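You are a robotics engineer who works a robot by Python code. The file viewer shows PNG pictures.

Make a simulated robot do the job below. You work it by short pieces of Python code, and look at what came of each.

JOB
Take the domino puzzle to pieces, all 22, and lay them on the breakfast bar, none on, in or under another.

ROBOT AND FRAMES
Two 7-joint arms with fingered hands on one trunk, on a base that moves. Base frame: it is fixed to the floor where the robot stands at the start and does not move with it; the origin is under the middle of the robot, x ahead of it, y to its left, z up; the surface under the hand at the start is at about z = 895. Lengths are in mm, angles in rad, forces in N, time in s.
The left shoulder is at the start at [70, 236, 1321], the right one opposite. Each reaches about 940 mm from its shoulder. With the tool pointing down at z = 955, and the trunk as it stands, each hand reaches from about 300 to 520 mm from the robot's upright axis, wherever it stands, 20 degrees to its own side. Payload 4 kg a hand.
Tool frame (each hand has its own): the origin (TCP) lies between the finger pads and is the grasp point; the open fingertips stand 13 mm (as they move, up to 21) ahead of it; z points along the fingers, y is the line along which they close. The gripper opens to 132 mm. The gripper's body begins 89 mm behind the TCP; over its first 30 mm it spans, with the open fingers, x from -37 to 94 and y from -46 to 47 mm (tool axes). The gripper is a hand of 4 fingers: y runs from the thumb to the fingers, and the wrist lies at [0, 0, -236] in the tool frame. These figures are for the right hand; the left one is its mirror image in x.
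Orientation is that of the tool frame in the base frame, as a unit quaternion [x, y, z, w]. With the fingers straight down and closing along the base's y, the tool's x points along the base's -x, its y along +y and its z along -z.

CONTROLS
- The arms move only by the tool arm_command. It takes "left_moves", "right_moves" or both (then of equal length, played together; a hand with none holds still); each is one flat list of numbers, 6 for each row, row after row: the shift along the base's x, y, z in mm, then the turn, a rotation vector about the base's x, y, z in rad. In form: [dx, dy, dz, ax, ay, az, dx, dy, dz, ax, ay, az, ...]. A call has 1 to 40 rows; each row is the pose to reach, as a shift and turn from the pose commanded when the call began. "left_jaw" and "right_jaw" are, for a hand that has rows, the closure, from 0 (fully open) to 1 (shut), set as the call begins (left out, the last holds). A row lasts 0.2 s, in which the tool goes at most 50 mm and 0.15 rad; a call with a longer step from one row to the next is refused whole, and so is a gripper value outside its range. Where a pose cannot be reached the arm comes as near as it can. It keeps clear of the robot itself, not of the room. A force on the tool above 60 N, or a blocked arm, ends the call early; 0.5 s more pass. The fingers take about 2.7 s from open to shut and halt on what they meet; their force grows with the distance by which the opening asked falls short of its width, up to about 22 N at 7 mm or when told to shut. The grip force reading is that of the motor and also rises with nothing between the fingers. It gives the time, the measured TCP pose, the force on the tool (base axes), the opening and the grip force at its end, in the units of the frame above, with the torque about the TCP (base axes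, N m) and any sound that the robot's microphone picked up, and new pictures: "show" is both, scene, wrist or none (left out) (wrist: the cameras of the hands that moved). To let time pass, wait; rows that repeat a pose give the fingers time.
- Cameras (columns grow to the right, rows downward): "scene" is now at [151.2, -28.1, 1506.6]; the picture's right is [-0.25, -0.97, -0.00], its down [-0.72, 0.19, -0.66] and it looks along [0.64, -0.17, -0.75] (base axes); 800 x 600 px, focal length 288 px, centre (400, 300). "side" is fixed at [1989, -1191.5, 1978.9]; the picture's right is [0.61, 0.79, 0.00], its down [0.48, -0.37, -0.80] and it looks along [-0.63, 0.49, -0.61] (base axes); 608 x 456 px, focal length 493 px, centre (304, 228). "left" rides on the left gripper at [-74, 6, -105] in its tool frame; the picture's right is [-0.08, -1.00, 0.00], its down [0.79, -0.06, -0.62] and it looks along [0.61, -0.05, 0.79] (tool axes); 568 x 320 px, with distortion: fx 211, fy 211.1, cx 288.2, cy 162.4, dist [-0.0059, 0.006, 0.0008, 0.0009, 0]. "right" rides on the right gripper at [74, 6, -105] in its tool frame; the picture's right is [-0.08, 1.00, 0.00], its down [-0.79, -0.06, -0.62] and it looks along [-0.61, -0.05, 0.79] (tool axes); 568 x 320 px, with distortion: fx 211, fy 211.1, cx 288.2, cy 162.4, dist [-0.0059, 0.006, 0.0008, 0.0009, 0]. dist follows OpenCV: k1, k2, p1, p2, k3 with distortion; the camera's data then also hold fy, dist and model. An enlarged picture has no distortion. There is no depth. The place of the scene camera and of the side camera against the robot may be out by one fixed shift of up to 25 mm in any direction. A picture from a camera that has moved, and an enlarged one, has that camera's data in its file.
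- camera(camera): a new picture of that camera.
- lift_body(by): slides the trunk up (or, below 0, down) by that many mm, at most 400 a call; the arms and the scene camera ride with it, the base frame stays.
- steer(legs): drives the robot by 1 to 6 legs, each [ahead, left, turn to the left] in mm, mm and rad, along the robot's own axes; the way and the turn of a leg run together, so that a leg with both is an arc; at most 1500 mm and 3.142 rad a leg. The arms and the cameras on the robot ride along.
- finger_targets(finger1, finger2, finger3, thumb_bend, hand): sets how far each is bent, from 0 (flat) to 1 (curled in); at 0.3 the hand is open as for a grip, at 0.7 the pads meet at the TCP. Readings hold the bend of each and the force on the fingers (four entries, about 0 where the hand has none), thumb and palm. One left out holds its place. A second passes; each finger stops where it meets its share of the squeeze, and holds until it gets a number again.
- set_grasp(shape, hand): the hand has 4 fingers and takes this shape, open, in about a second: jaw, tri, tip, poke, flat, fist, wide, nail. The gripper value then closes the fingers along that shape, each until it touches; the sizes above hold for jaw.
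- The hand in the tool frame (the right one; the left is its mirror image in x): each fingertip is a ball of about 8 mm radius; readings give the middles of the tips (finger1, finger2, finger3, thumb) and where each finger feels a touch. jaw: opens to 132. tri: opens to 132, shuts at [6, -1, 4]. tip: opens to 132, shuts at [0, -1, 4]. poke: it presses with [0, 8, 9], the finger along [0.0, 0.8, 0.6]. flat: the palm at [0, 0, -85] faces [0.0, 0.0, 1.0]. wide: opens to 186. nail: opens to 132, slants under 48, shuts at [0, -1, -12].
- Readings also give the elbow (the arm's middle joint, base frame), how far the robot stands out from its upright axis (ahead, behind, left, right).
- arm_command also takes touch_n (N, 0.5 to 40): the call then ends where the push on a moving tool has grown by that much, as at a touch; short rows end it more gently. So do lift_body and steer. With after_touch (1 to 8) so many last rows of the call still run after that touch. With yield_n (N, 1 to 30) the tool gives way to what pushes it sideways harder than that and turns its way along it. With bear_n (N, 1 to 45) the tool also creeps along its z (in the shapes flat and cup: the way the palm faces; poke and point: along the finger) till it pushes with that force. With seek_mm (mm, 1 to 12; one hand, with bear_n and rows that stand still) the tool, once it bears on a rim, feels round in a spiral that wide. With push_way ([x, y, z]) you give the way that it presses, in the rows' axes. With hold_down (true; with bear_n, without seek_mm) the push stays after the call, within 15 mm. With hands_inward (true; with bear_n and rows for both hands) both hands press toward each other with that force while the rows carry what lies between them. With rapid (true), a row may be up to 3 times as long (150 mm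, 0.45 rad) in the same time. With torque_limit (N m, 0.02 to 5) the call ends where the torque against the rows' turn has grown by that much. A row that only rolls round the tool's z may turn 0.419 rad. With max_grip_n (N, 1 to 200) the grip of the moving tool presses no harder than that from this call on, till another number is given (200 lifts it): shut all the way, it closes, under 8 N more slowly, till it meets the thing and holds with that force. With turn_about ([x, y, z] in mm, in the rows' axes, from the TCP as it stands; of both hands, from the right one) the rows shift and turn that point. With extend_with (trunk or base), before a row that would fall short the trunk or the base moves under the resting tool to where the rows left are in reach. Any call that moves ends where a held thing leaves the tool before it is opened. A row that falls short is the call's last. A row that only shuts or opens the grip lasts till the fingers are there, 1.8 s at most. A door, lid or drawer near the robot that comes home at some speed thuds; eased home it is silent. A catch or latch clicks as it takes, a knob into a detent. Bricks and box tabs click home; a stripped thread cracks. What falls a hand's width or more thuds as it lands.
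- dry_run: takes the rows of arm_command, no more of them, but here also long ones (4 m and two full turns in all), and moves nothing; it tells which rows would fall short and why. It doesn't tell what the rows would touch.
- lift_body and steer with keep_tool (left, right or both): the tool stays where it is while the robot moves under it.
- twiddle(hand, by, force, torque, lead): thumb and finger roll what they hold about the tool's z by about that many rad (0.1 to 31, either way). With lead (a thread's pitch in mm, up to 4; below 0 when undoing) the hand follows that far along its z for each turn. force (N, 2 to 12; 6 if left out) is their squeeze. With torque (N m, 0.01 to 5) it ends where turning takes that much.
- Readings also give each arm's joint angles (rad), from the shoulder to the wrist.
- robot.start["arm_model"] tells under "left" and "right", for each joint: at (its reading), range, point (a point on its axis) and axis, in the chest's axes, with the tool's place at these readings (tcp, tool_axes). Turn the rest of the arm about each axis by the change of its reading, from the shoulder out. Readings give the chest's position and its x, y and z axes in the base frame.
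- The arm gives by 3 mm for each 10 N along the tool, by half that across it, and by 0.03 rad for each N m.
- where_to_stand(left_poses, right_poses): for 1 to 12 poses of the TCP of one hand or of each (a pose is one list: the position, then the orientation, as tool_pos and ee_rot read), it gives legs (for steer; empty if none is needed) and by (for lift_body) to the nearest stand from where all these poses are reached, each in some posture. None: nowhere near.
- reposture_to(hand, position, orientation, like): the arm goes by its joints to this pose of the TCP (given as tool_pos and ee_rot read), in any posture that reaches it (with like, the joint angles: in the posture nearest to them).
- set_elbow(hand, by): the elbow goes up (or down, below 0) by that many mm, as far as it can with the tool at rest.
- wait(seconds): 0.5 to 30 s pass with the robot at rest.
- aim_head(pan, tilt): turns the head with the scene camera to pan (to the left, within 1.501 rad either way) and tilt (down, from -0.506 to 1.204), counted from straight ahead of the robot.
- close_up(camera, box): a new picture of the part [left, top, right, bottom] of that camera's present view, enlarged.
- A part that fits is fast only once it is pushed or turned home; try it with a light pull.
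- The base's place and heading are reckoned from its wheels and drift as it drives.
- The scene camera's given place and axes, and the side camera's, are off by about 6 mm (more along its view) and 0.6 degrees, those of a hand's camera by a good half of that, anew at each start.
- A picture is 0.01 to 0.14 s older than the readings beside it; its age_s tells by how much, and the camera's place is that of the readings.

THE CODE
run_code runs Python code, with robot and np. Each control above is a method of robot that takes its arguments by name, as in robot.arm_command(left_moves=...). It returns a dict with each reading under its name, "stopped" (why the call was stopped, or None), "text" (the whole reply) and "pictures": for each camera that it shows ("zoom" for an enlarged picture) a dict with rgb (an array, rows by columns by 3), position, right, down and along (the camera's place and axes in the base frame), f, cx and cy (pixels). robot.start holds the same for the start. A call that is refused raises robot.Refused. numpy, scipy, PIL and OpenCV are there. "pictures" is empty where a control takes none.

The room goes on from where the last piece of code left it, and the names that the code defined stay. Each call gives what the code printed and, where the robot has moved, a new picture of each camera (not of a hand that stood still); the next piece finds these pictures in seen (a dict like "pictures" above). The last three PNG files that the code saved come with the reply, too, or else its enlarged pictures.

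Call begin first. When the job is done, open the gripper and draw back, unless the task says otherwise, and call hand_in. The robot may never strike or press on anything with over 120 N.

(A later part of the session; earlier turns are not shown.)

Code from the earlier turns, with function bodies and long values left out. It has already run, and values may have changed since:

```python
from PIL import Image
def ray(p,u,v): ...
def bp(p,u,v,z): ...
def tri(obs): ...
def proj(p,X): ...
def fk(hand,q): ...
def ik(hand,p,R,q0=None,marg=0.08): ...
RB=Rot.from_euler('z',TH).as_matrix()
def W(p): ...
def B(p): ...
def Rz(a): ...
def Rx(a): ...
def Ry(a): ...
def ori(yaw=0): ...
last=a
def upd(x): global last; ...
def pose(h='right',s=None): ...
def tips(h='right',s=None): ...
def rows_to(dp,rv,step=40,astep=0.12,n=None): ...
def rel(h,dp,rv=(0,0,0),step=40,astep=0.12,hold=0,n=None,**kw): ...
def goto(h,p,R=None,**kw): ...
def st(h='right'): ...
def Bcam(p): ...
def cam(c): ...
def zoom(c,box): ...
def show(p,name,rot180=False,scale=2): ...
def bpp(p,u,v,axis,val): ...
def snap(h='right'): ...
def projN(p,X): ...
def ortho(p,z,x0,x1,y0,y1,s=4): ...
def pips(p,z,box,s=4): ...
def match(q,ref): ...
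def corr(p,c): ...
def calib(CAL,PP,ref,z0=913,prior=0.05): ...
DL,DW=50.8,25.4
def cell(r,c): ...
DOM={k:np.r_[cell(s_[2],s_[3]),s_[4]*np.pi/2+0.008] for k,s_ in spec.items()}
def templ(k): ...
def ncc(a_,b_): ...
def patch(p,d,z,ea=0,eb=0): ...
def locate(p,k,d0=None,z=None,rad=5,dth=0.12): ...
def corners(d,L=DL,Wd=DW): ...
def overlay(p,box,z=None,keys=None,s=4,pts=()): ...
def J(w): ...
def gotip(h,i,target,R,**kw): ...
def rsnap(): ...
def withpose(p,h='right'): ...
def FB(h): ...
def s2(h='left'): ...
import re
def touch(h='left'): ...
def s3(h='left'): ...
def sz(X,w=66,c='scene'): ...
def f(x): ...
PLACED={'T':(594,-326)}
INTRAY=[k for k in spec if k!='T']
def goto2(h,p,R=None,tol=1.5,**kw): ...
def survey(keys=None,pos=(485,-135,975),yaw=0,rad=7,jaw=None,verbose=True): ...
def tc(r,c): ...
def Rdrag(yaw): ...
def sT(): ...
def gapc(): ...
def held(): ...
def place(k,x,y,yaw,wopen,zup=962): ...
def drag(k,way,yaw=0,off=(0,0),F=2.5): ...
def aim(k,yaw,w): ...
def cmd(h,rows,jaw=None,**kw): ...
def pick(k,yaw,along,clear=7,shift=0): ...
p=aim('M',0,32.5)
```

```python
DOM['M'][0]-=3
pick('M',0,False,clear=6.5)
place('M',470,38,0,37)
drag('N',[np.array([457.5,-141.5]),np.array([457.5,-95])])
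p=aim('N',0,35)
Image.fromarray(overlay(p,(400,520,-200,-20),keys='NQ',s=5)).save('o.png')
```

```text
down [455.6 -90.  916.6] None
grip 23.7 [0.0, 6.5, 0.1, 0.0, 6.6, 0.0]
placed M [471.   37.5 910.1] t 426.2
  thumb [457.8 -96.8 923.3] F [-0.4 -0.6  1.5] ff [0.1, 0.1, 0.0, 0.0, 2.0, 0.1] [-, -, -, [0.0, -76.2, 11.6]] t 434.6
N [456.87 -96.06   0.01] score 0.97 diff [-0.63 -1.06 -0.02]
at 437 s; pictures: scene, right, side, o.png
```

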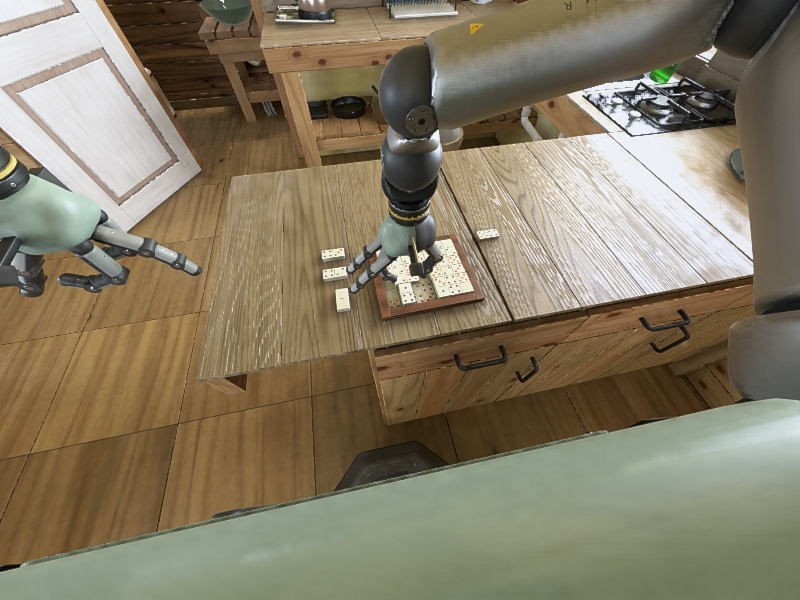

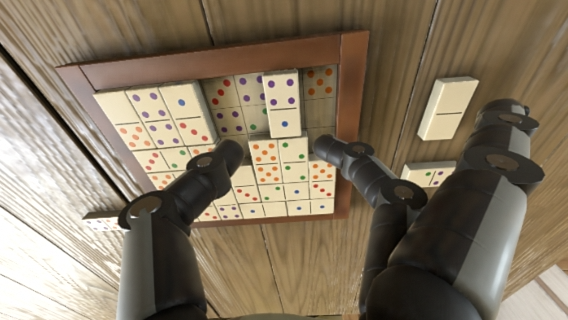

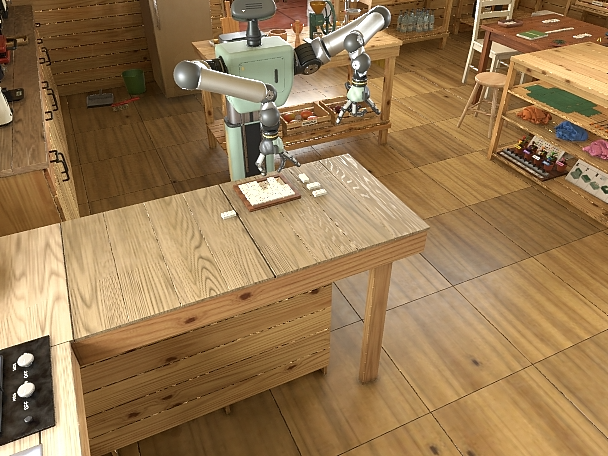

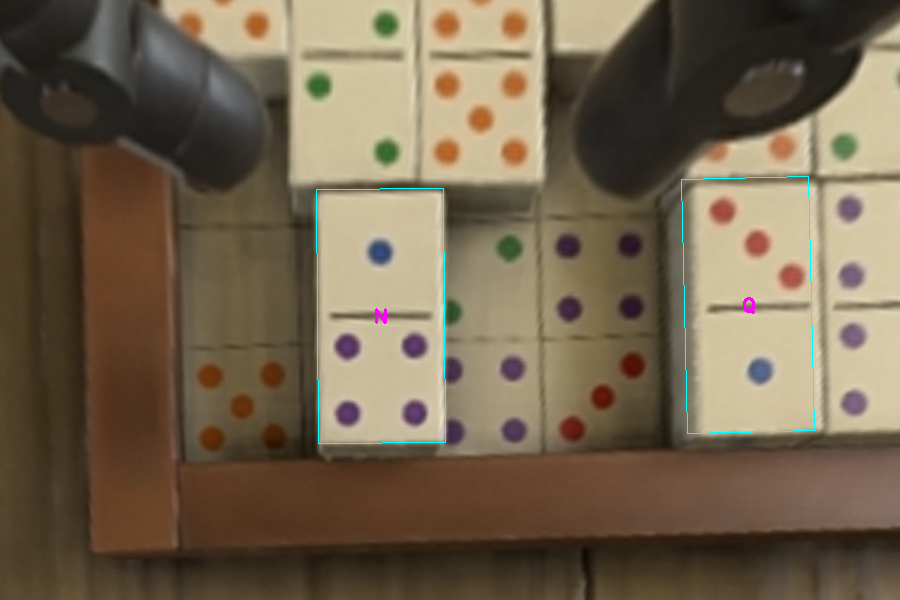

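```python
pick('N',0,False,clear=9)
goto('left',[390,400,1090],ori(np.pi),step=45)
place('N',470,100,0,37)
drag('I',[np.array([480,-89.5]),np.array([461,-94])])
aim('I',0,35)
pick('I',0,False,clear=9)
goto('right',[500,-200,965],ori(0.5),step=40,astep=0.14)
place('I',645,-390,np.pi/2,37)
print(last['right_elbow'],B(last['right_elbow']),last['right_joint angles'])
```

```text
down [455.3 -96.9 917.8] None
grip 24.2 [0.1, 6.3, 0.0, 0.0, 6.2, 0.0]
placed N [469.5  99.7 910.6] t 453.6
  thumb [462.8 -92.7 924.2] F [0.  0.4 2.9] ff [0.0, 0.1, 0.1, 0.1, 3.3, 0.1] [-, -, -, [0.1, -75.6, 12.6]] t 461.2
I [460.43 -96.45   0.06] score 0.97 diff [-0.57 -2.45  0.03]
down [459.5 -93.8 916.1] None
grip 22.2 [0.0, 5.2, 0.1, 0.0, 6.3, 0.0]
placed I [ 644.6 -389.7  908.7] t 481.1
[376.8, -533.2, 1327.1] [ 356.032 -409.404 1327.1  ] [1.922, 0.593, -2.278, 1.072, -1.258, 0.492, -1.124]
at 481 s; pictures: scene, right, left, side
```

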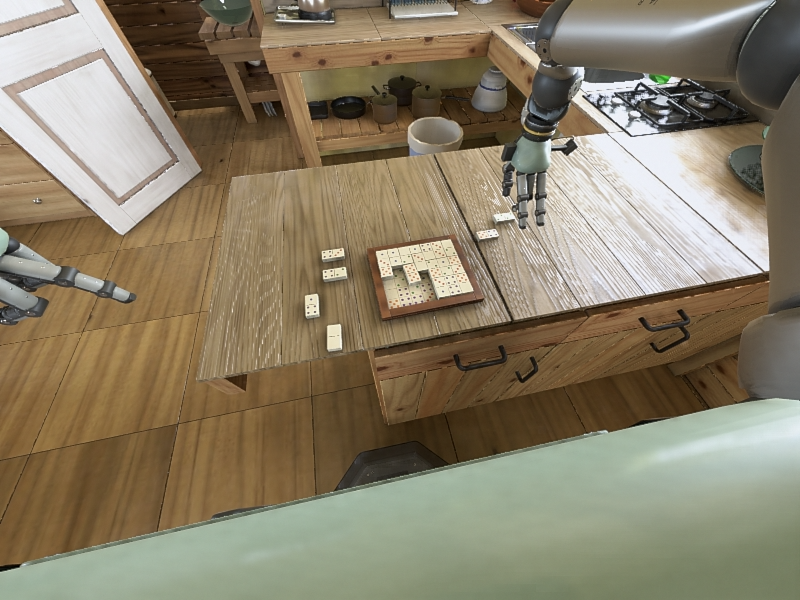

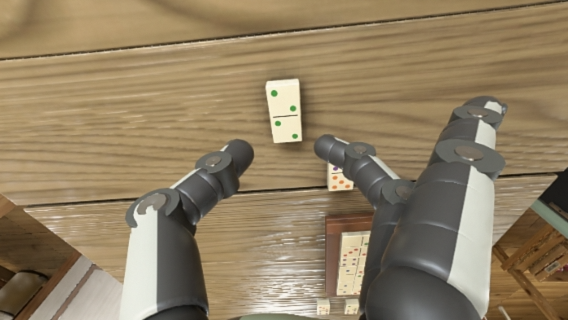

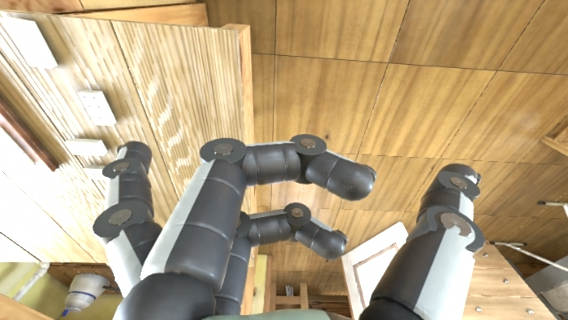

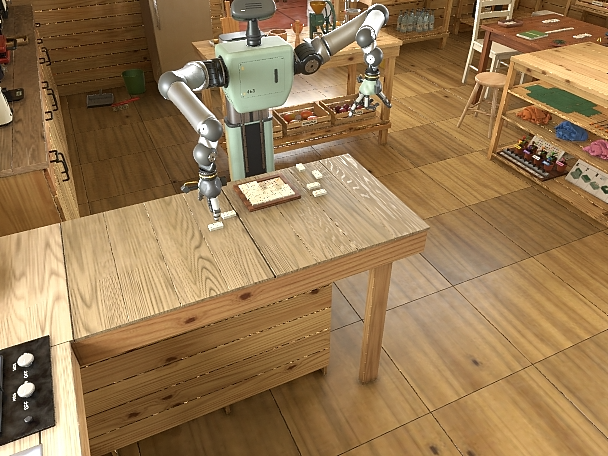

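```python
z1=zoom('scene',[280,235,440,355])
for uv in [(160,350),(272,510)]: print(bp(z1,*uv,906))
p=cam('scene')
for uv in [(312,305),(334,337),(333,254),(335,273),(487,234),(504,217)]: print(bp(p,*uv,906))
```

```text
[480.314  99.429 906.   ]
[397.612  59.775 906.   ]
[480.314  99.429 906.   ]
[397.769  60.536 906.   ]
[612.393  45.504 906.   ]
[555.039  45.584 906.   ]
[ 601.423 -331.671  906.   ]
[ 650.335 -396.736  906.   ]
at 481 s; pictures: 572_zoom.png
```

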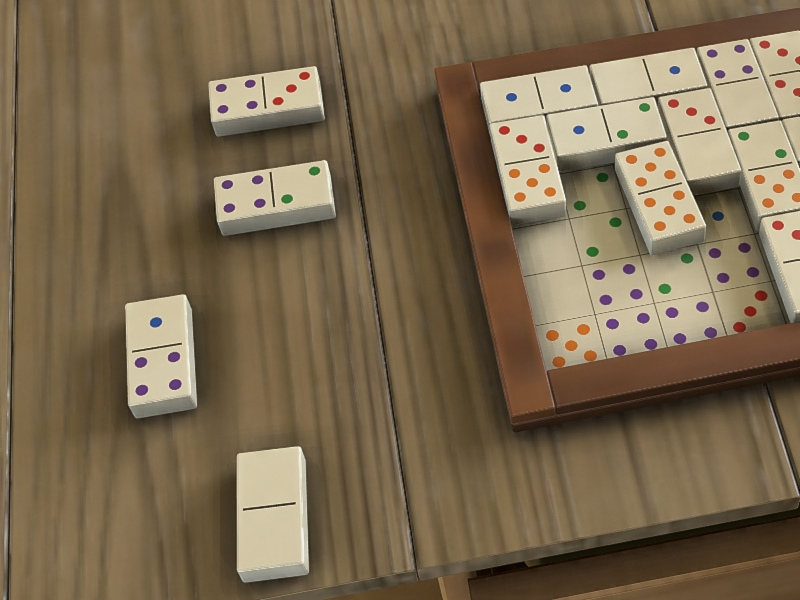

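```python
LOG=[]
def cmd(h,rows,jaw=None,**kw):
    k={h+'_moves':[float(x) for x in np.ravel(rows)]}
    if jaw is not None: k[h+'_jaw']=float(jaw)
    t0=last['time'];x=upd(robot.arm_command(**k,**kw));LOG.append({a:b for a,b in x.items() if a!='pictures'})
    if x['stopped'] and not('touch_n' in kw and 'changed by as much' in x['stopped']): print('STOP:',x['stopped'])
    for l in x['text'].split('\n'):
        if not re.match(r"(time|left_|right_|right joints|left joints|trunk travel|robot x|stands out|chest|head pan|stopped in row)",l): print('NOTE:',l)
    return x
def sj(): print(pose()[0].round(1),last['right_joint angles'],B(last['right_elbow']).round(0),'chest z',last['chest position'][2],'t',last['time'])
goto('right',[500,-200,985],ori(0.4),step=45,astep=0.14);sj()
goto('right',[440,-50,985],ori(0),step=40);sj()
for y in (0,60):
    goto('right',[400,y,975],ori(0),step=30,jaw=J(37));sj()
p=rsnap()
ZB=906.3
d,sc=locate(p,'M',[388,60,-0.2],z=ZB,rad=14,dth=0.32);print(d,sc);DOM['M']=d
print(locate(p,'N',[470,100,0],z=ZB,rad=8))
Image.fromarray(overlay(p,(340,520,-20,140),z=ZB,keys='M',s=4)).save('o.png')
print(robot.dry_run(right_moves=[float(v) for v in np.r_[RB@(np.r_[d[:2],909]-pose()[0]),0,0,d[2]]])['text'])
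```

```text
[ 499.9 -199.4  987.4] [2.046, 0.658, -2.037, 1.929, -1.288, 0.278, 0.822] [ 331. -426. 1367.] chest z 1243.9 t 483.2
[439.7 -50.1 983.4] [1.99, 0.335, -1.894, 2.0, -1.241, 0.284, 1.642] [ 377. -325. 1374.] chest z 1245.1 t 484.8
[400.1   0.9 973.4] [1.967, 0.199, -1.847, 2.028, -1.223, 0.265, 1.815] [ 390. -276. 1371.] chest z 1243.0 t 486.4
[401.5  56.8 976.5] [1.969, 0.035, -1.827, 1.887, -1.222, 0.3, 1.857] [ 391. -219. 1368.] chest z 1244.0 t 487.4
[392.344  60.07   -0.053] 0.952714204788208
(array([474.763,  99.748,   0.072]), np.float64(0.4178884029388428))
every row is in reach
right fingertips at the last pose, as now bent (base frame): [[529.0, 22.0, 920.0], [529.0, -59.0, 903.0], [573.0, 8.0, 920.0], [513.0, -110.0, 904.0]]
at 488 s; pictures: scene, right, side, o.png
```

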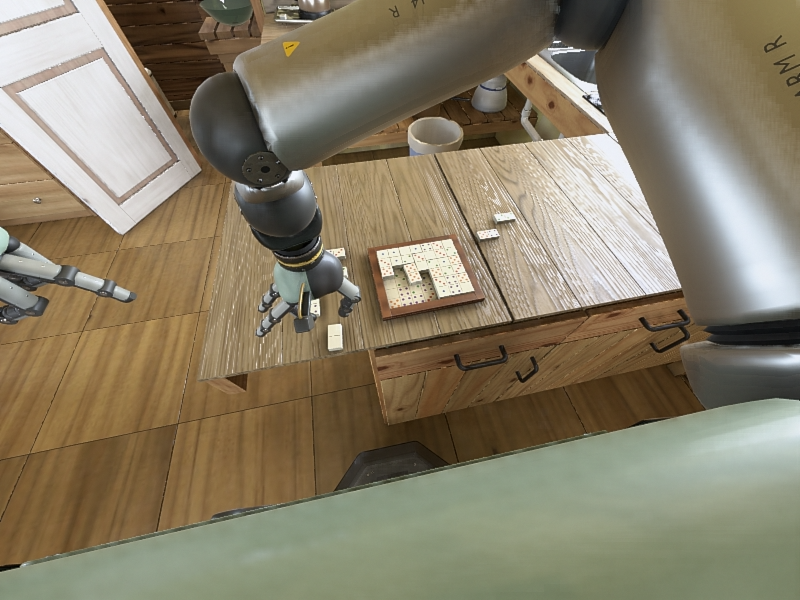

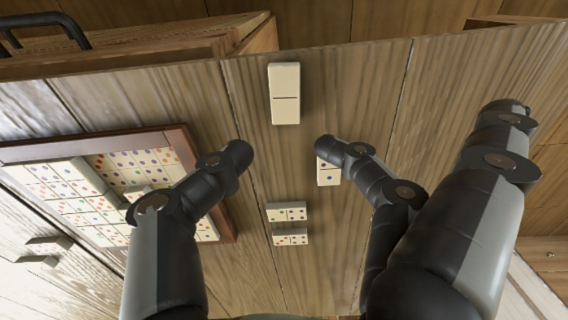

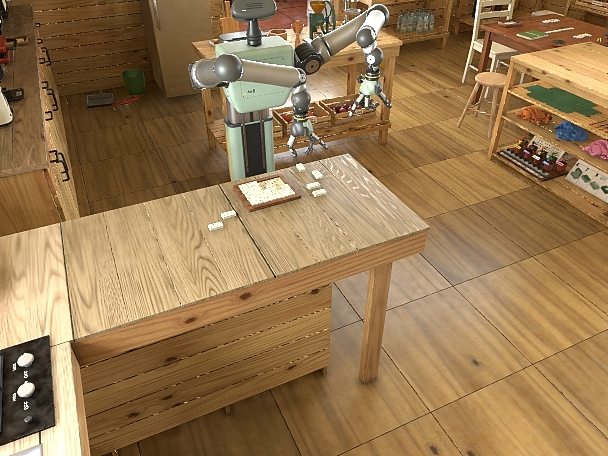

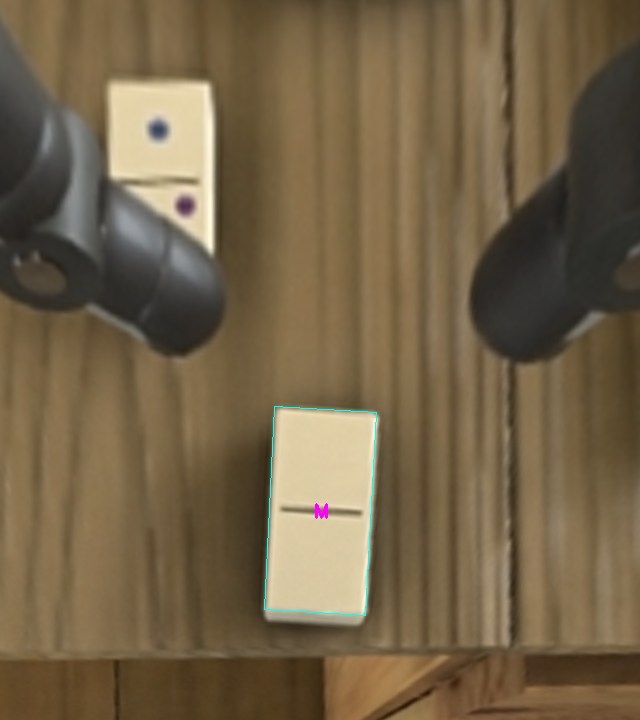

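```python
def pickbar(k,yaw=0,along=False):
    d=DOM[k];a_=d[2]-(np.pi/2 if along else 0);a_=yaw+(a_-yaw+np.pi/2)%np.pi-np.pi/2
    w=(DL if along else DW);Rg=ori(a_);c=np.r_[d[:2],0]
    goto('right',c+[0,0,926],Rg,step=15,hold=1,jaw=J(w+11))
    rel('right',(c-pose()[0])*[.4,.4,0]+[0,0,-3])
    rel('right',[0,0,-18],step=2.5,touch_n=2);z=pose()[0][2];print('down',pose()[0].round(1))
    if z>912.5: st();rel('right',[0,0,25],step=10);raise RuntimeError('stopped high')
    rel('right',[0,0,0],hold=1,jaw=J(w-10),max_grip_n=8)
    if not held(): rel('right',[0,0,0],hold=2)
    rel('right',[0,0,15],step=5);rel('right',[0,0,38],step=15)
    if not held(): st();raise RuntimeError('not held')
    INTRAY.append(k)
pickbar('M')
goto('right',[500,-200,965],ori(0.5),step=40,astep=0.14)
p0,Rc=pose();print(robot.dry_run(right_moves=[float(v) for v in np.r_[RB@(np.array([640,-457,909])-p0),0,0,1.07]])['text'].split('\n')[0])
place('M',638,-457,np.pi/2,37);sj()
p=survey(pos=(490,-135,975),jaw=0)
Image.fromarray(overlay(p,(400,620,-270,-20),keys=INTRAY)).save('o.png')
```

```text
down [393.3  63.1 909.1]
every row is in reach
placed M [ 638.5 -458.   908.7] t 505.8
[ 637.4 -458.1  959.6] [1.908, 0.651, -2.307, 0.956, -1.285, 0.513, -1.3] [ 346. -427. 1319.] chest z 1242.8 t 505.8
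A [572.41 -75.29   1.6 ] 0.95 [-1.03 -0.98  0.  ]
B [ 573.53 -127.14    1.61] 0.94 [-0.99 -0.94  0.  ]
C [ 561.71 -166.6     0.04] 0.95 [-1.   -1.06  0.01]
D [ 562.53 -192.15    0.03] 0.94 [-0.96 -0.75  0.  ]
E [ 563.14 -218.16    0.02] 0.94 [-0.96 -0.74  0.01]
F [533.99 -63.15   0.02] 0.95 [-1.01 -0.72 -0.  ]
G [ 547.22 -101.87    1.59] 0.96 [-1.01 -0.72  0.  ]
H [ 535.03 -142.13    0.05] 0.95 [-1.07 -1.8   0.01]
J [ 507.26 -117.75    0.11] 0.95 [-2.74 -3.35  0.09]
K [ 510.01 -168.41    0.03] 0.96 [-0.73 -1.8  -0.  ]
L [ 523.91 -206.22    1.6 ] 0.94 [-0.91 -0.91  0.  ]
O [ 498.04 -206.83    1.6 ] 0.96 [-0.91 -0.92  0.  ]
Q [ 458.62 -170.45    0.03] 0.96 [-0.45 -0.93  0.  ]
R [ 459.19 -195.8     0.03] 0.97 [-0.92 -0.71 -0.  ]
S [ 459.74 -221.2     0.03] 0.93 [-0.85 -0.72 -0.  ]
at 509 s; pictures: scene, right, side, o.png
```

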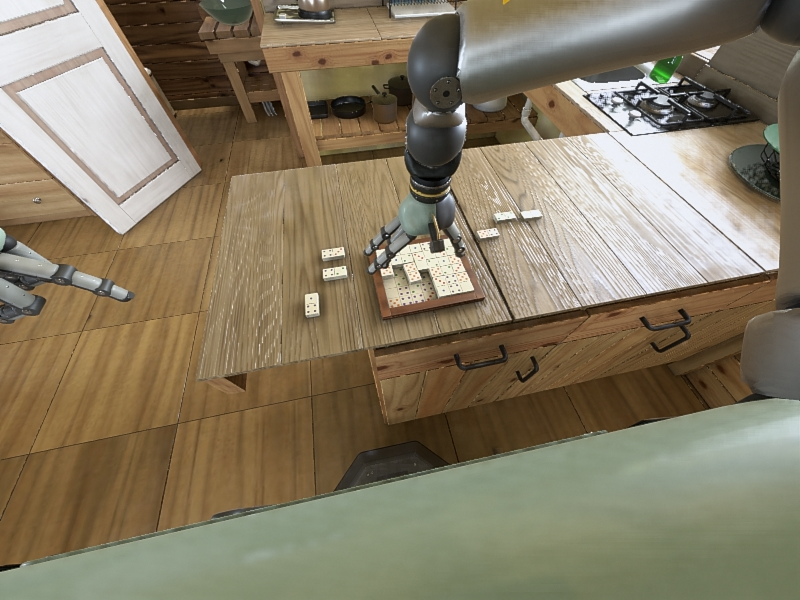

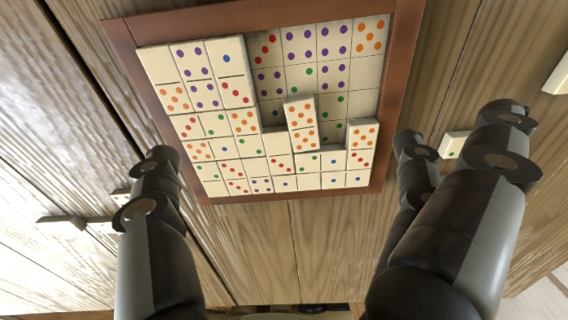

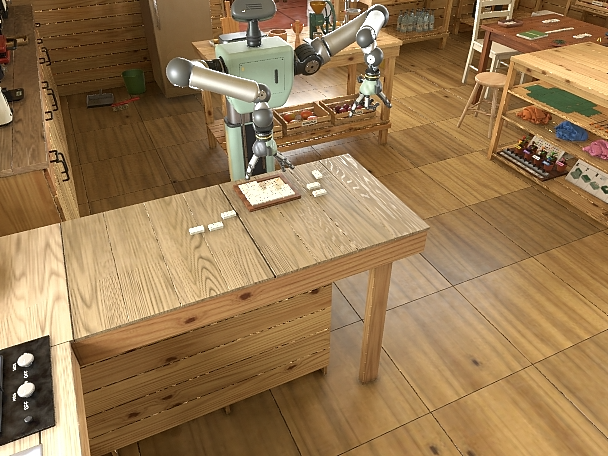

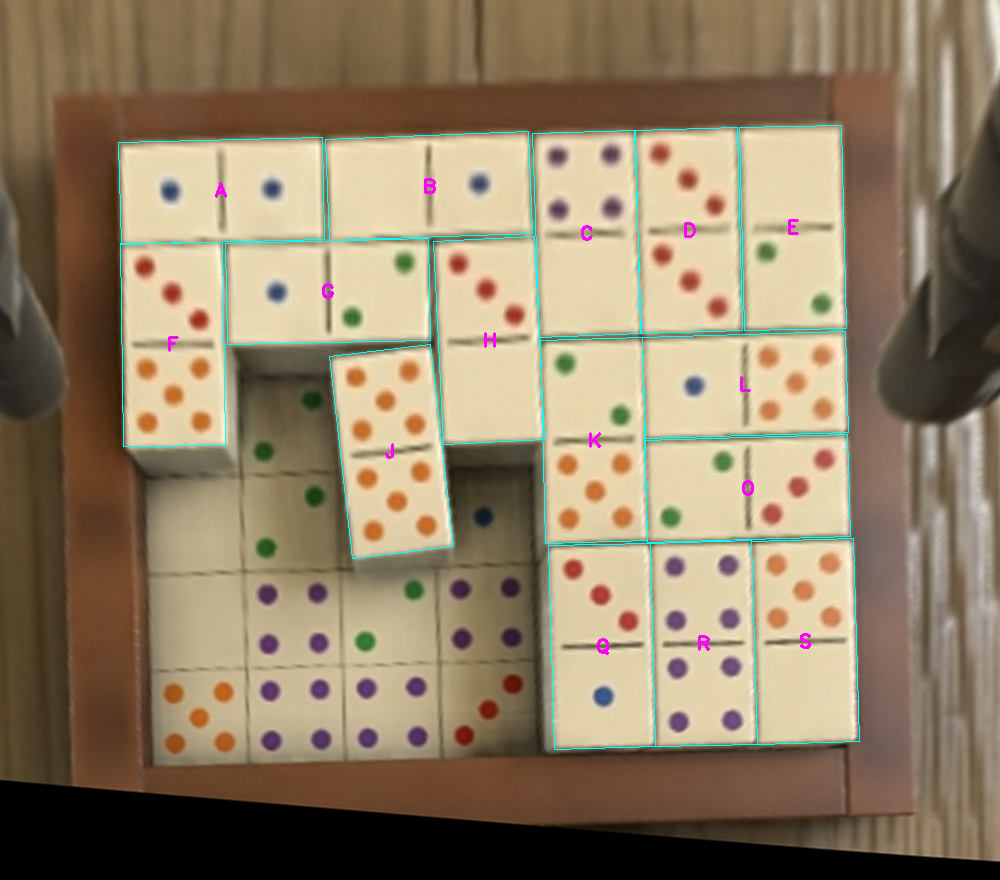

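```python
SPOTS=[(580,-392),(580,-458),(580,-524),(525,-330),(525,-395),(525,-460),(525,-525),(470,-330),(470,-395),(470,-460),(470,-525),(415,-330),(415,-395),(415,-460),(415,-525)]
STX=np.array([468.,-95]);STY=np.array([475.,-104])
def do(k,via=()):
    alongx=abs(np.sin(DOM[k][2]))<0.7
    if pose()[0][1]<-260: goto('right',[500,-180,968],ori(0.3),step=45,astep=0.14,jaw=0)
    drag(k,[np.array(v,float) for v in via]+[STX if alongx else STY])
    yaw=0 if alongx else np.pi/2
    p=aim(k,yaw,35)
    d=DOM[k];dev=(d[2]-yaw+np.pi/2)%np.pi-np.pi/2
    if abs(dev)>0.3 or np.linalg.norm(d[:2]-(STX if alongx else STY))>7: raise RuntimeError('off station')
    pick(k,yaw,False,clear=9)
    x,y=SPOTS[0]
    place(k,x,y,np.pi/2,34);SPOTS.pop(0)
do('J',[(495,-108)])
do('Q',[(459,-150)])
do('F',[(505,-65)])
sj()
```

```text
thumb [466.1 -96.3 922.9] F [0.8 0.6 2.5] ff [0.1, 0.0, 0.0, 0.0, 2.1, 0.0] [-, -, -, [-0.2, -76.0, 11.3]] t 515.4
J [466.89 -94.45   0.11] score 0.96 diff [-1.11  0.55 -0.  ]
down [466.9 -93.9 917.9] [-, [1.7, 25.5, 14.9], -, [0.5, -30.2, 15.9]]
grip 20.5 [0.0, 2.5, 0.0, 0.0, 4.8, 0.0]
placed J [ 582.1 -393.8  910. ] t 532.9
  thumb [469.4 -96.1 921.5] F [0.3 0.3 1.6] ff [0.0, 0.0, 0.0, 0.0, 1.9, 0.1] [-, -, -, [-0.2, -77.4, 11.7]] t 543.5
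Q [467.51 -96.63  -0.  ] score 0.96 diff [-0.49 -1.63 -0.03]
down [467.7 -95.5 916.8] None
grip 21.3 [0.1, 7.3, 0.1, 0.1, 7.0, 0.0]
placed Q [ 579.1 -458.1  909.2] t 562.5
  thumb [469.6 -93.1 923.1] F [-0.  1.  2.] ff [0.0, 0.0, 0.0, 0.0, 2.0, 0.0] [-, -, -, [0.0, -76.5, 10.8]] t 573.8
F [467.41 -93.35   0.03] score 0.96 diff [-0.59  1.65  0.01]
down [468.2 -94.4 918.4] None
grip 23.5 [0.0, 6.5, 0.0, 0.1, 6.6, 0.0]
placed F [ 582.6 -525.   908.8] t 593.1
[ 582.1 -522.9  959.2] [1.983, 0.867, -2.285, 1.089, -1.346, 0.415, -1.401] [ 291. -484. 1311.] chest z 1234.3 t 593.1
at 593 s; pictures: scene, right, side
```

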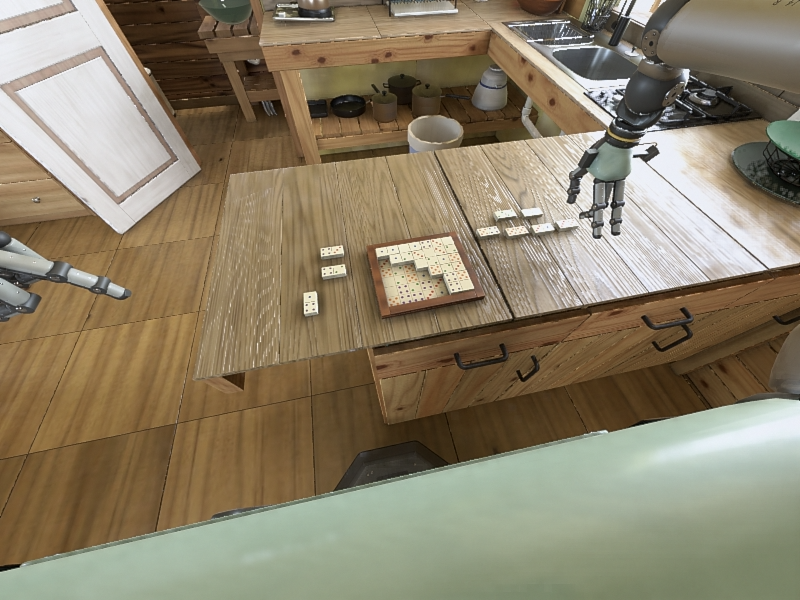

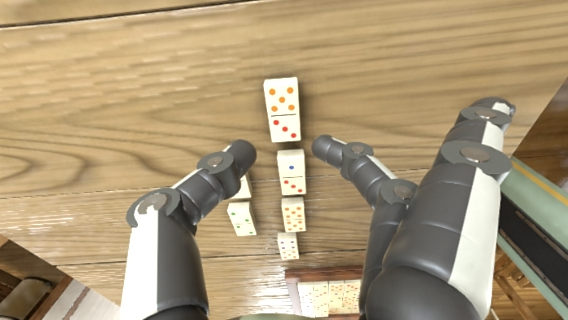

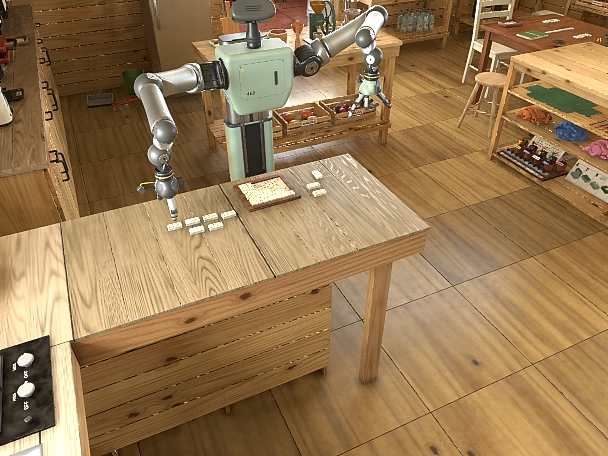

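```python
goto('right',[500,-250,975],ori(0.6),step=45,astep=0.14,jaw=0)
p=survey(pos=(490,-135,975),jaw=0,verbose=False)
print({k:DOM[k].round(1).tolist() for k in INTRAY})
do('H',[(512,-136)])
do('G',[(520,-103)])
do('K',[(503,-150)])
do('A',[(552,-80)])
sj()
```

```text
{'A': [572.8, -74.9, 1.6], 'B': [574.0, -126.9, 1.6], 'C': [562.4, -166.6, 0.0], 'D': [562.9, -192.2, 0.0], 'E': [563.6, -218.3, 0.0], 'G': [547.3, -102.5, 1.6], 'H': [535.4, -141.7, 0.0], 'K': [511.0, -168.0, 0.0], 'L': [524.2, -206.3, 1.6], 'O': [498.1, -206.8, 1.6], 'R': [459.2, -195.7, 0.0], 'S': [459.7, -221.2, 0.0]}
  thumb [469.7 -95.4 921.7] F [-0.1 -0.4  2.3] ff [0.0, 0.1, 0.1, 0.1, 2.5, 0.0] [-, -, -, [0.5, -76.8, 11.8]] t 605.9
H [467.86 -94.3    0.02] score 0.97 diff [-0.14  0.7  -0.01]
down [467.4 -93.2 918.8] None
grip 21.9 [0.1, 6.5, 0.0, 0.0, 7.9, 0.0]
placed H [ 527.2 -330.6  909. ] t 623.8
  thumb [ 477.3 -102.1  921.4] F [0.3 0.6 1.7] ff [0.0, 0.0, 0.0, 0.1, 2.6, 0.0] [-, -, -, [0.5, -76.2, 12.0]] t 634.1
G [472.49 -93.03   1.41] score 0.98 diff [-2.51 10.97 -0.19]
Traceback (most recent call last):
  File "code67", line 5, in <module>
    do('G',[(520,-103)])
    ~~^^^^^^^^^^^^^^^^^^
  File "code66", line 10, in do
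    if abs(dev)>0.3 or np.linalg.norm(d[:2]-(STX if alongx else STY))>7: raise RuntimeError('off station')
                                                                         ^^^^^^^^^^^^^^^^^^^^^^^^^^^^^^^^^
RuntimeError: off station
at 639 s; pictures: scene, right, side
```

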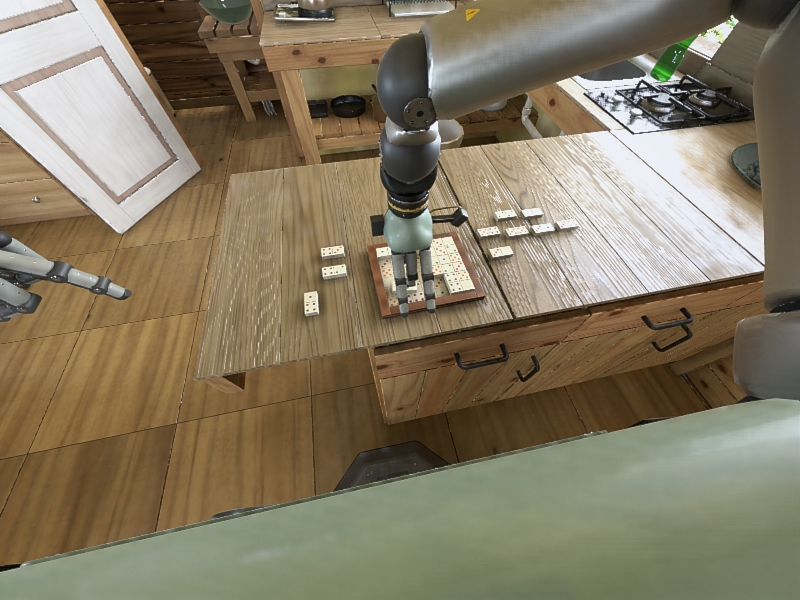

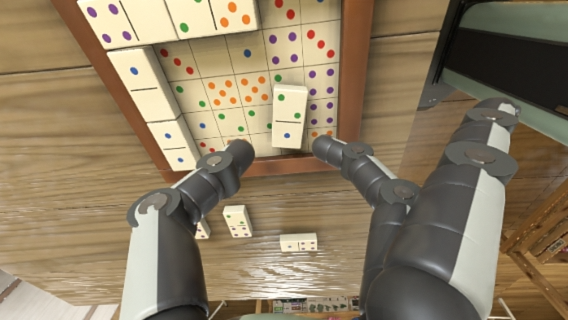

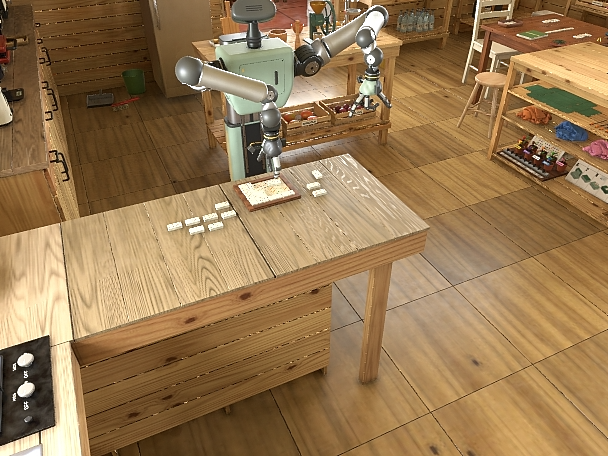

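```python
def fin(k,yaw):
    pick(k,yaw,False,clear=9)
    x,y=SPOTS[0]
    place(k,x,y,np.pi/2,34);SPOTS.pop(0)
def do(k,via=()):
    alongx=abs(np.sin(DOM[k][2]))<0.7
    if pose()[0][1]<-260: goto('right',[500,-180,968],ori(0.3),step=45,astep=0.14,jaw=0)
    drag(k,[np.array(v,float) for v in via]+[STX if alongx else STY])
    yaw=0 if alongx else np.pi/2
    p=aim(k,yaw,35)
    d=DOM[k];dev=(d[2]-yaw+np.pi/2)%np.pi-np.pi/2
    okp=(-104<d[1]<-88) if alongx else (469<d[0]<486)
    if abs(dev)>0.3 or not okp: raise RuntimeError('off station')
    fin(k,yaw)
fin('G',np.pi/2)
do('K',[(503,-150)])
do('A',[(552,-80)])
sj()
```

```text
down [472.8 -93.  918.5] None
grip 21.4 [0.1, 7.0, 0.0, 0.1, 7.0, 0.1]
placed G [ 521.8 -393.4  909.6] t 653.8
  thumb [468.9 -94.1 923.1] F [-0.   0.5  2.5] ff [0.0, 0.0, 0.0, 0.1, 2.5, 0.0] [-, -, -, [0.2, -76.0, 11.9]] t 665.2
K [467.87 -94.32   0.03] score 0.97 diff [-0.13  0.68  0.02]
down [466.5 -91.6 918. ] [-, [0.1, 25.0, 15.0], -, -]
grip 22.0 [0.0, 6.8, 0.1, 0.1, 7.1, 0.0]
placed K [ 527.2 -461.   909.4] t 684.4
  thumb [ 475.3 -103.   922.5] F [ 0.7 -0.7  2.7] ff [0.0, 0.0, 0.1, 0.0, 2.2, 0.0] [-, -, -, [-0.7, -74.2, 11.3]] t 696.8
A [ 474.12 -102.07    1.85] score 0.98 diff [-0.88  1.93  0.25]
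down [ 475.7 -102.3  918.6] None
grip 22.0 [0.1, 6.7, 0.1, 0.0, 6.6, 0.0]
placed A [ 524.6 -523.2  911.6] t 717.0
[ 522.8 -524.2  958. ] [2.126, 1.059, -2.311, 1.395, -1.374, 0.295, -1.302] [ 236. -528. 1315.] chest z 1231.0 t 717.0
at 717 s; pictures: scene, right, side
```

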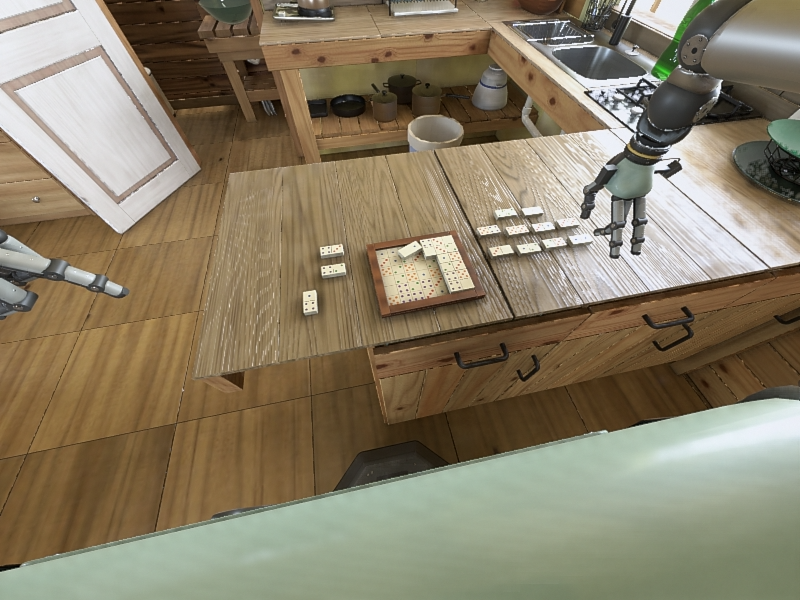

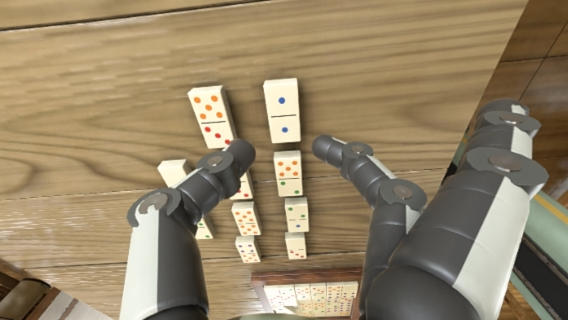

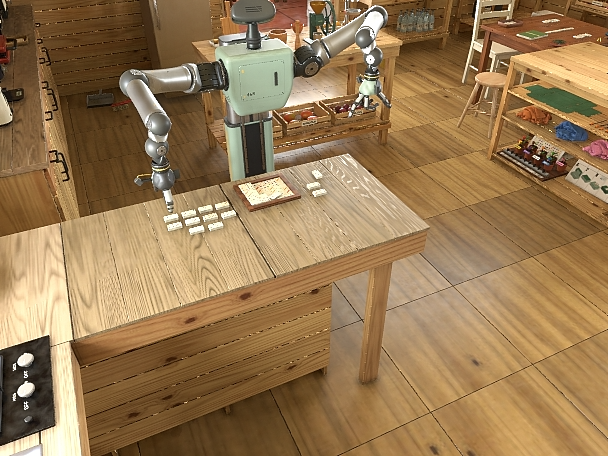

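```python
p0,Rc=pose()
for s_ in SPOTS:
    print(s_,robot.dry_run(right_moves=[float(v) for v in np.r_[RB@(np.r_[s_,909]-p0),0,0,0]])['text'].split('\n')[0])
goto('right',[500,-250,975],ori(0.6),step=45,astep=0.14,jaw=0)
p=survey(keys=list('CDELORS'),pos=(490,-135,975),jaw=0)
d,sc=locate(p,'B',[560,-125,1.95],rad=14,dth=0.4);print(d,sc);DOM['B']=d
Image.fromarray(overlay(p,(400,620,-270,-20),keys=INTRAY)).save('o.png')
```

```text
(470, -330) every row is in reach
(470, -395) every row is in reach
(470, -460) every row is in reach
(470, -525) every row is in reach
(415, -330) every row is in reach
(415, -395) every row is in reach
(415, -460) every row is in reach
(415, -525) every row is in reach
C [ 562.17 -168.11    0.03] 0.95 [-0.21 -1.55 -0.01]
D [ 562.59 -193.53    0.03] 0.94 [-0.29 -1.33  0.  ]
E [ 563.23 -219.12    0.02] 0.93 [-0.39 -0.8  -0.  ]
L [ 523.85 -207.01    1.6 ] 0.94 [-0.33 -0.73  0.  ]
O [ 497.88 -207.55    1.6 ] 0.95 [-0.27 -0.72 -0.  ]
R [ 459.   -196.06    0.03] 0.97 [-0.16 -0.38  0.  ]
S [ 459.51 -221.51    0.03] 0.93 [-0.16 -0.27  0.01]
[ 564.998 -126.982    2.008] 0.9522415399551392
at 722 s; pictures: scene, right, side, o.png
```

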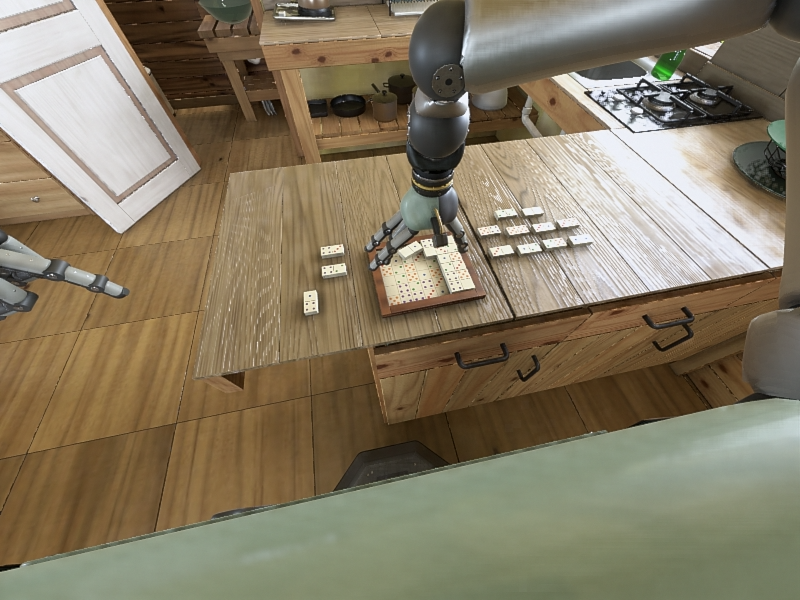

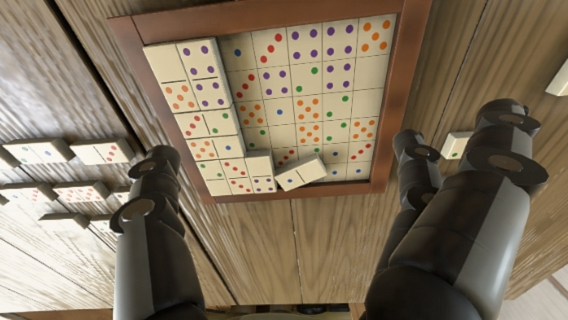

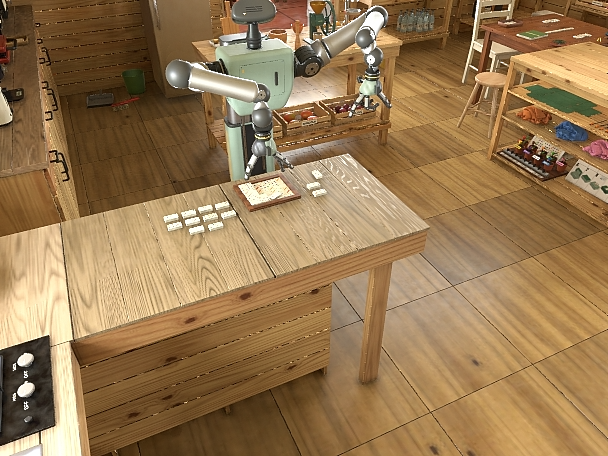

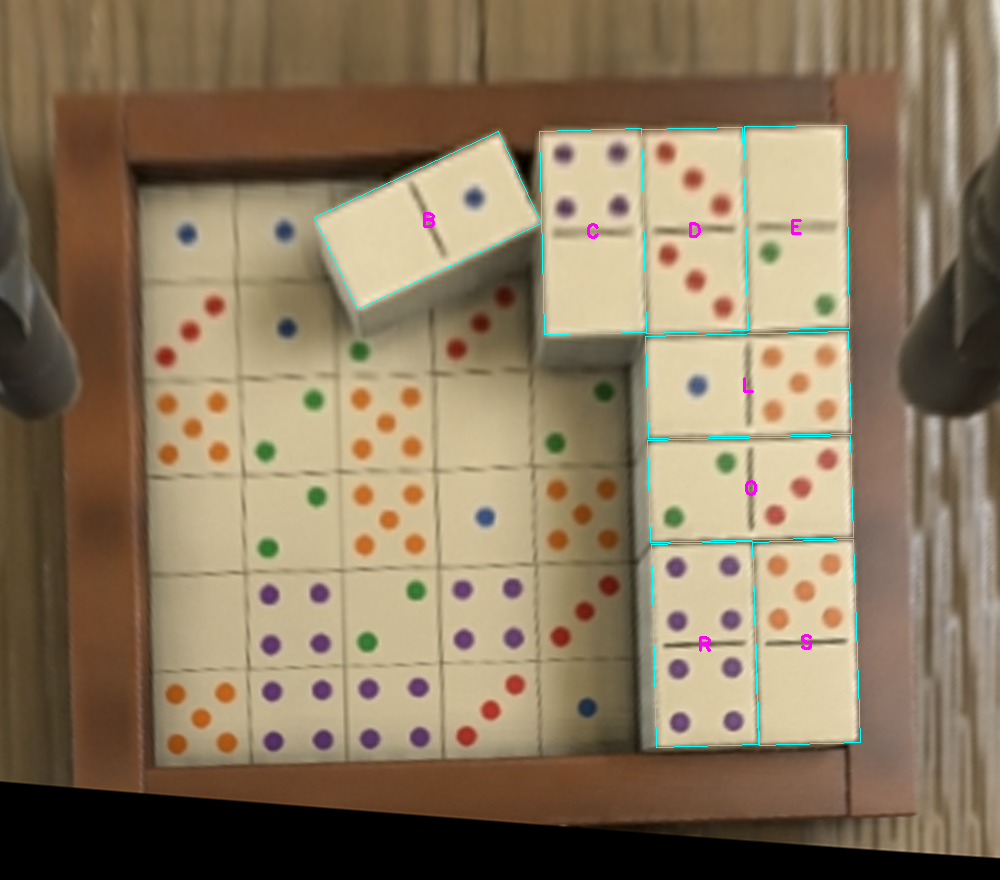

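```python
drag('B',[np.array([538.,-103])])
aim('B',1.9,35)
d=DOM['B'];assert 528<d[0]<545 and abs(d[2]-1.9)<0.35
fin('B',1.9)
do('C',[(556,-150)])
do('O',[(497,-150)])
sj()
```

```text
thumb [ 538.1 -102.5  922.8] F [ 0.2 -0.3  3.3] ff [0.0, 0.1, 0.0, 0.0, 2.5, 0.0] [-, -, -, [0.2, -77.6, 12.6]] t 727.5
B [ 538.76 -104.46    2.  ] score 0.98 diff [ 0.76 -1.46 -0.  ]
down [ 538.7 -105.7  917.5] None
grip 22.8 [0.1, 6.2, 0.1, 0.0, 6.5, 0.1]
placed B [ 469.2 -329.7  909. ] t 747.5
  thumb [466.2 -95.9 922.2] F [-0.2 -0.1  2.1] ff [0.0, 0.1, 0.0, 0.0, 2.2, 0.0] [-, -, -, [0.3, -75.2, 11.9]] t 759.5
C [466.43 -91.92   0.03] score 0.97 diff [-1.57  3.08  0.  ]
down [466.  -90.9 916.8] None
grip 21.8 [0.1, 7.1, 0.0, 0.0, 7.0, 0.0]
placed C [ 471.6 -395.5  909.3] t 779.6
  thumb [ 474.8 -103.2  923.6] F [-1.  -0.2  1.3] ff [0.0, 0.0, 0.0, 0.0, 1.3, 0.0] [-, -, -, [0.4, -76.1, 12.1]] t 791.4
O [ 474.83 -103.54    1.6 ] score 0.97 diff [-0.17  0.46  0.  ]
down [ 473.9 -103.8  918.7] None
grip 22.2 [0.1, 7.0, 0.0, 0.0, 7.2, 0.1]
placed O [ 471.  -460.1  908.9] t 811.0
[ 470.5 -460.   959.3] [2.264, 1.173, -2.33, 1.778, -1.414, 0.218, -1.047] [ 201. -546. 1311.] chest z 1225.2 t 811.0
at 811 s; pictures: scene, right, side
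```

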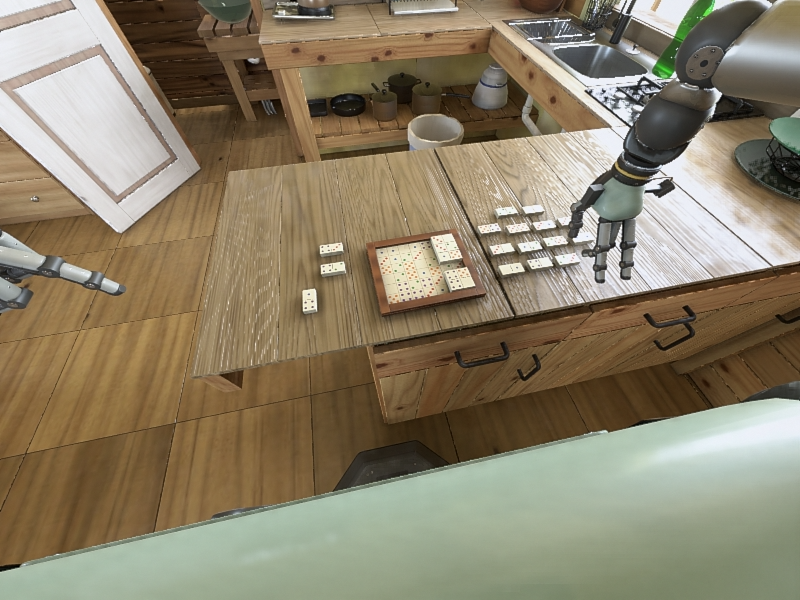

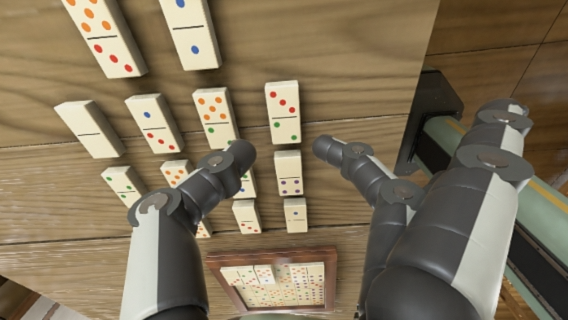

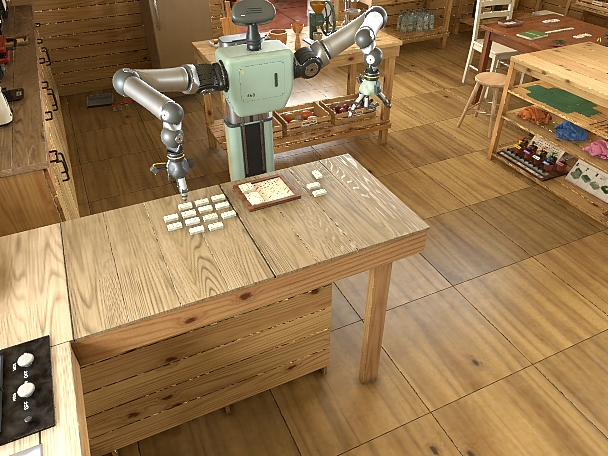

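```python
goto('right',[500,-250,975],ori(0.6),step=45,astep=0.14,jaw=0)
p=survey(pos=(495,-160,975),jaw=0)
do('L',[(520,-165)])
do('R',[(463,-180)])
do('S',[(464,-205)])
sj()
```

```text
D [ 562.23 -191.77    0.02] 0.95 [-0.36  1.76 -0.  ]
E [ 562.75 -217.22    0.02] 0.95 [-0.48  1.91  0.  ]
L [ 523.46 -205.23    1.6 ] 0.95 [-0.4   1.78  0.  ]
R [ 458.6  -194.22    0.02] 0.97 [-0.4   1.84 -0.  ]
S [ 459.09 -219.69    0.03] 0.94 [-0.42  1.82 -0.  ]
  thumb [ 474.5 -104.3  923.1] F [ 0.6 -0.4  1.5] ff [0.0, 0.0, 0.0, 0.0, 0.7, 0.1] [-, -, -, [-0.3, -75.5, 11.5]] t 825.0
L [ 475.56 -104.9     1.59] score 0.98 diff [ 0.56 -0.9  -0.  ]
down [ 476.4 -105.1  916.8] None
grip 22.9 [0.0, 6.3, 0.0, 0.0, 7.7, 0.0]
placed L [ 472.2 -525.1  909.2] t 845.5
  thumb [468.2 -92.7 923.1] F [-0.3 -0.2  1.8] ff [0.0, 0.0, 0.0, 0.0, 1.7, 0.1] [-, -, -, [-0.5, -75.8, 12.2]] t 857.4
R [468.16 -96.36   0.01] score 0.97 diff [ 0.16 -1.36 -0.02]
down [468.1 -95.  917.8] None
grip 22.3 [0.0, 4.9, 0.0, 0.0, 4.9, 0.1]
placed R [ 414.9 -329.5  909.7] t 875.7
  thumb [468.  -94.5 922.8] F [ 0.9 -0.5  2. ] ff [0.0, 0.0, 0.0, 0.0, 2.0, 0.0] [-, -, -, [0.3, -76.4, 11.9]] t 888.1
S [468.54 -95.56   0.  ] score 0.97 diff [ 0.54 -0.56 -0.03]
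down [468.7 -95.  917.2] None
grip 23.9 [0.0, 6.2, 0.0, 0.1, 6.4, 0.0]
placed S [ 413.8 -395.5  909. ] t 906.5
[ 414.9 -396.5  959.7] [2.323, 1.236, -2.328, 2.103, -1.421, 0.176, -0.784] [ 176. -556. 1307.] chest z 1232.3 t 906.5
at 906 s; pictures: scene, right, side
```

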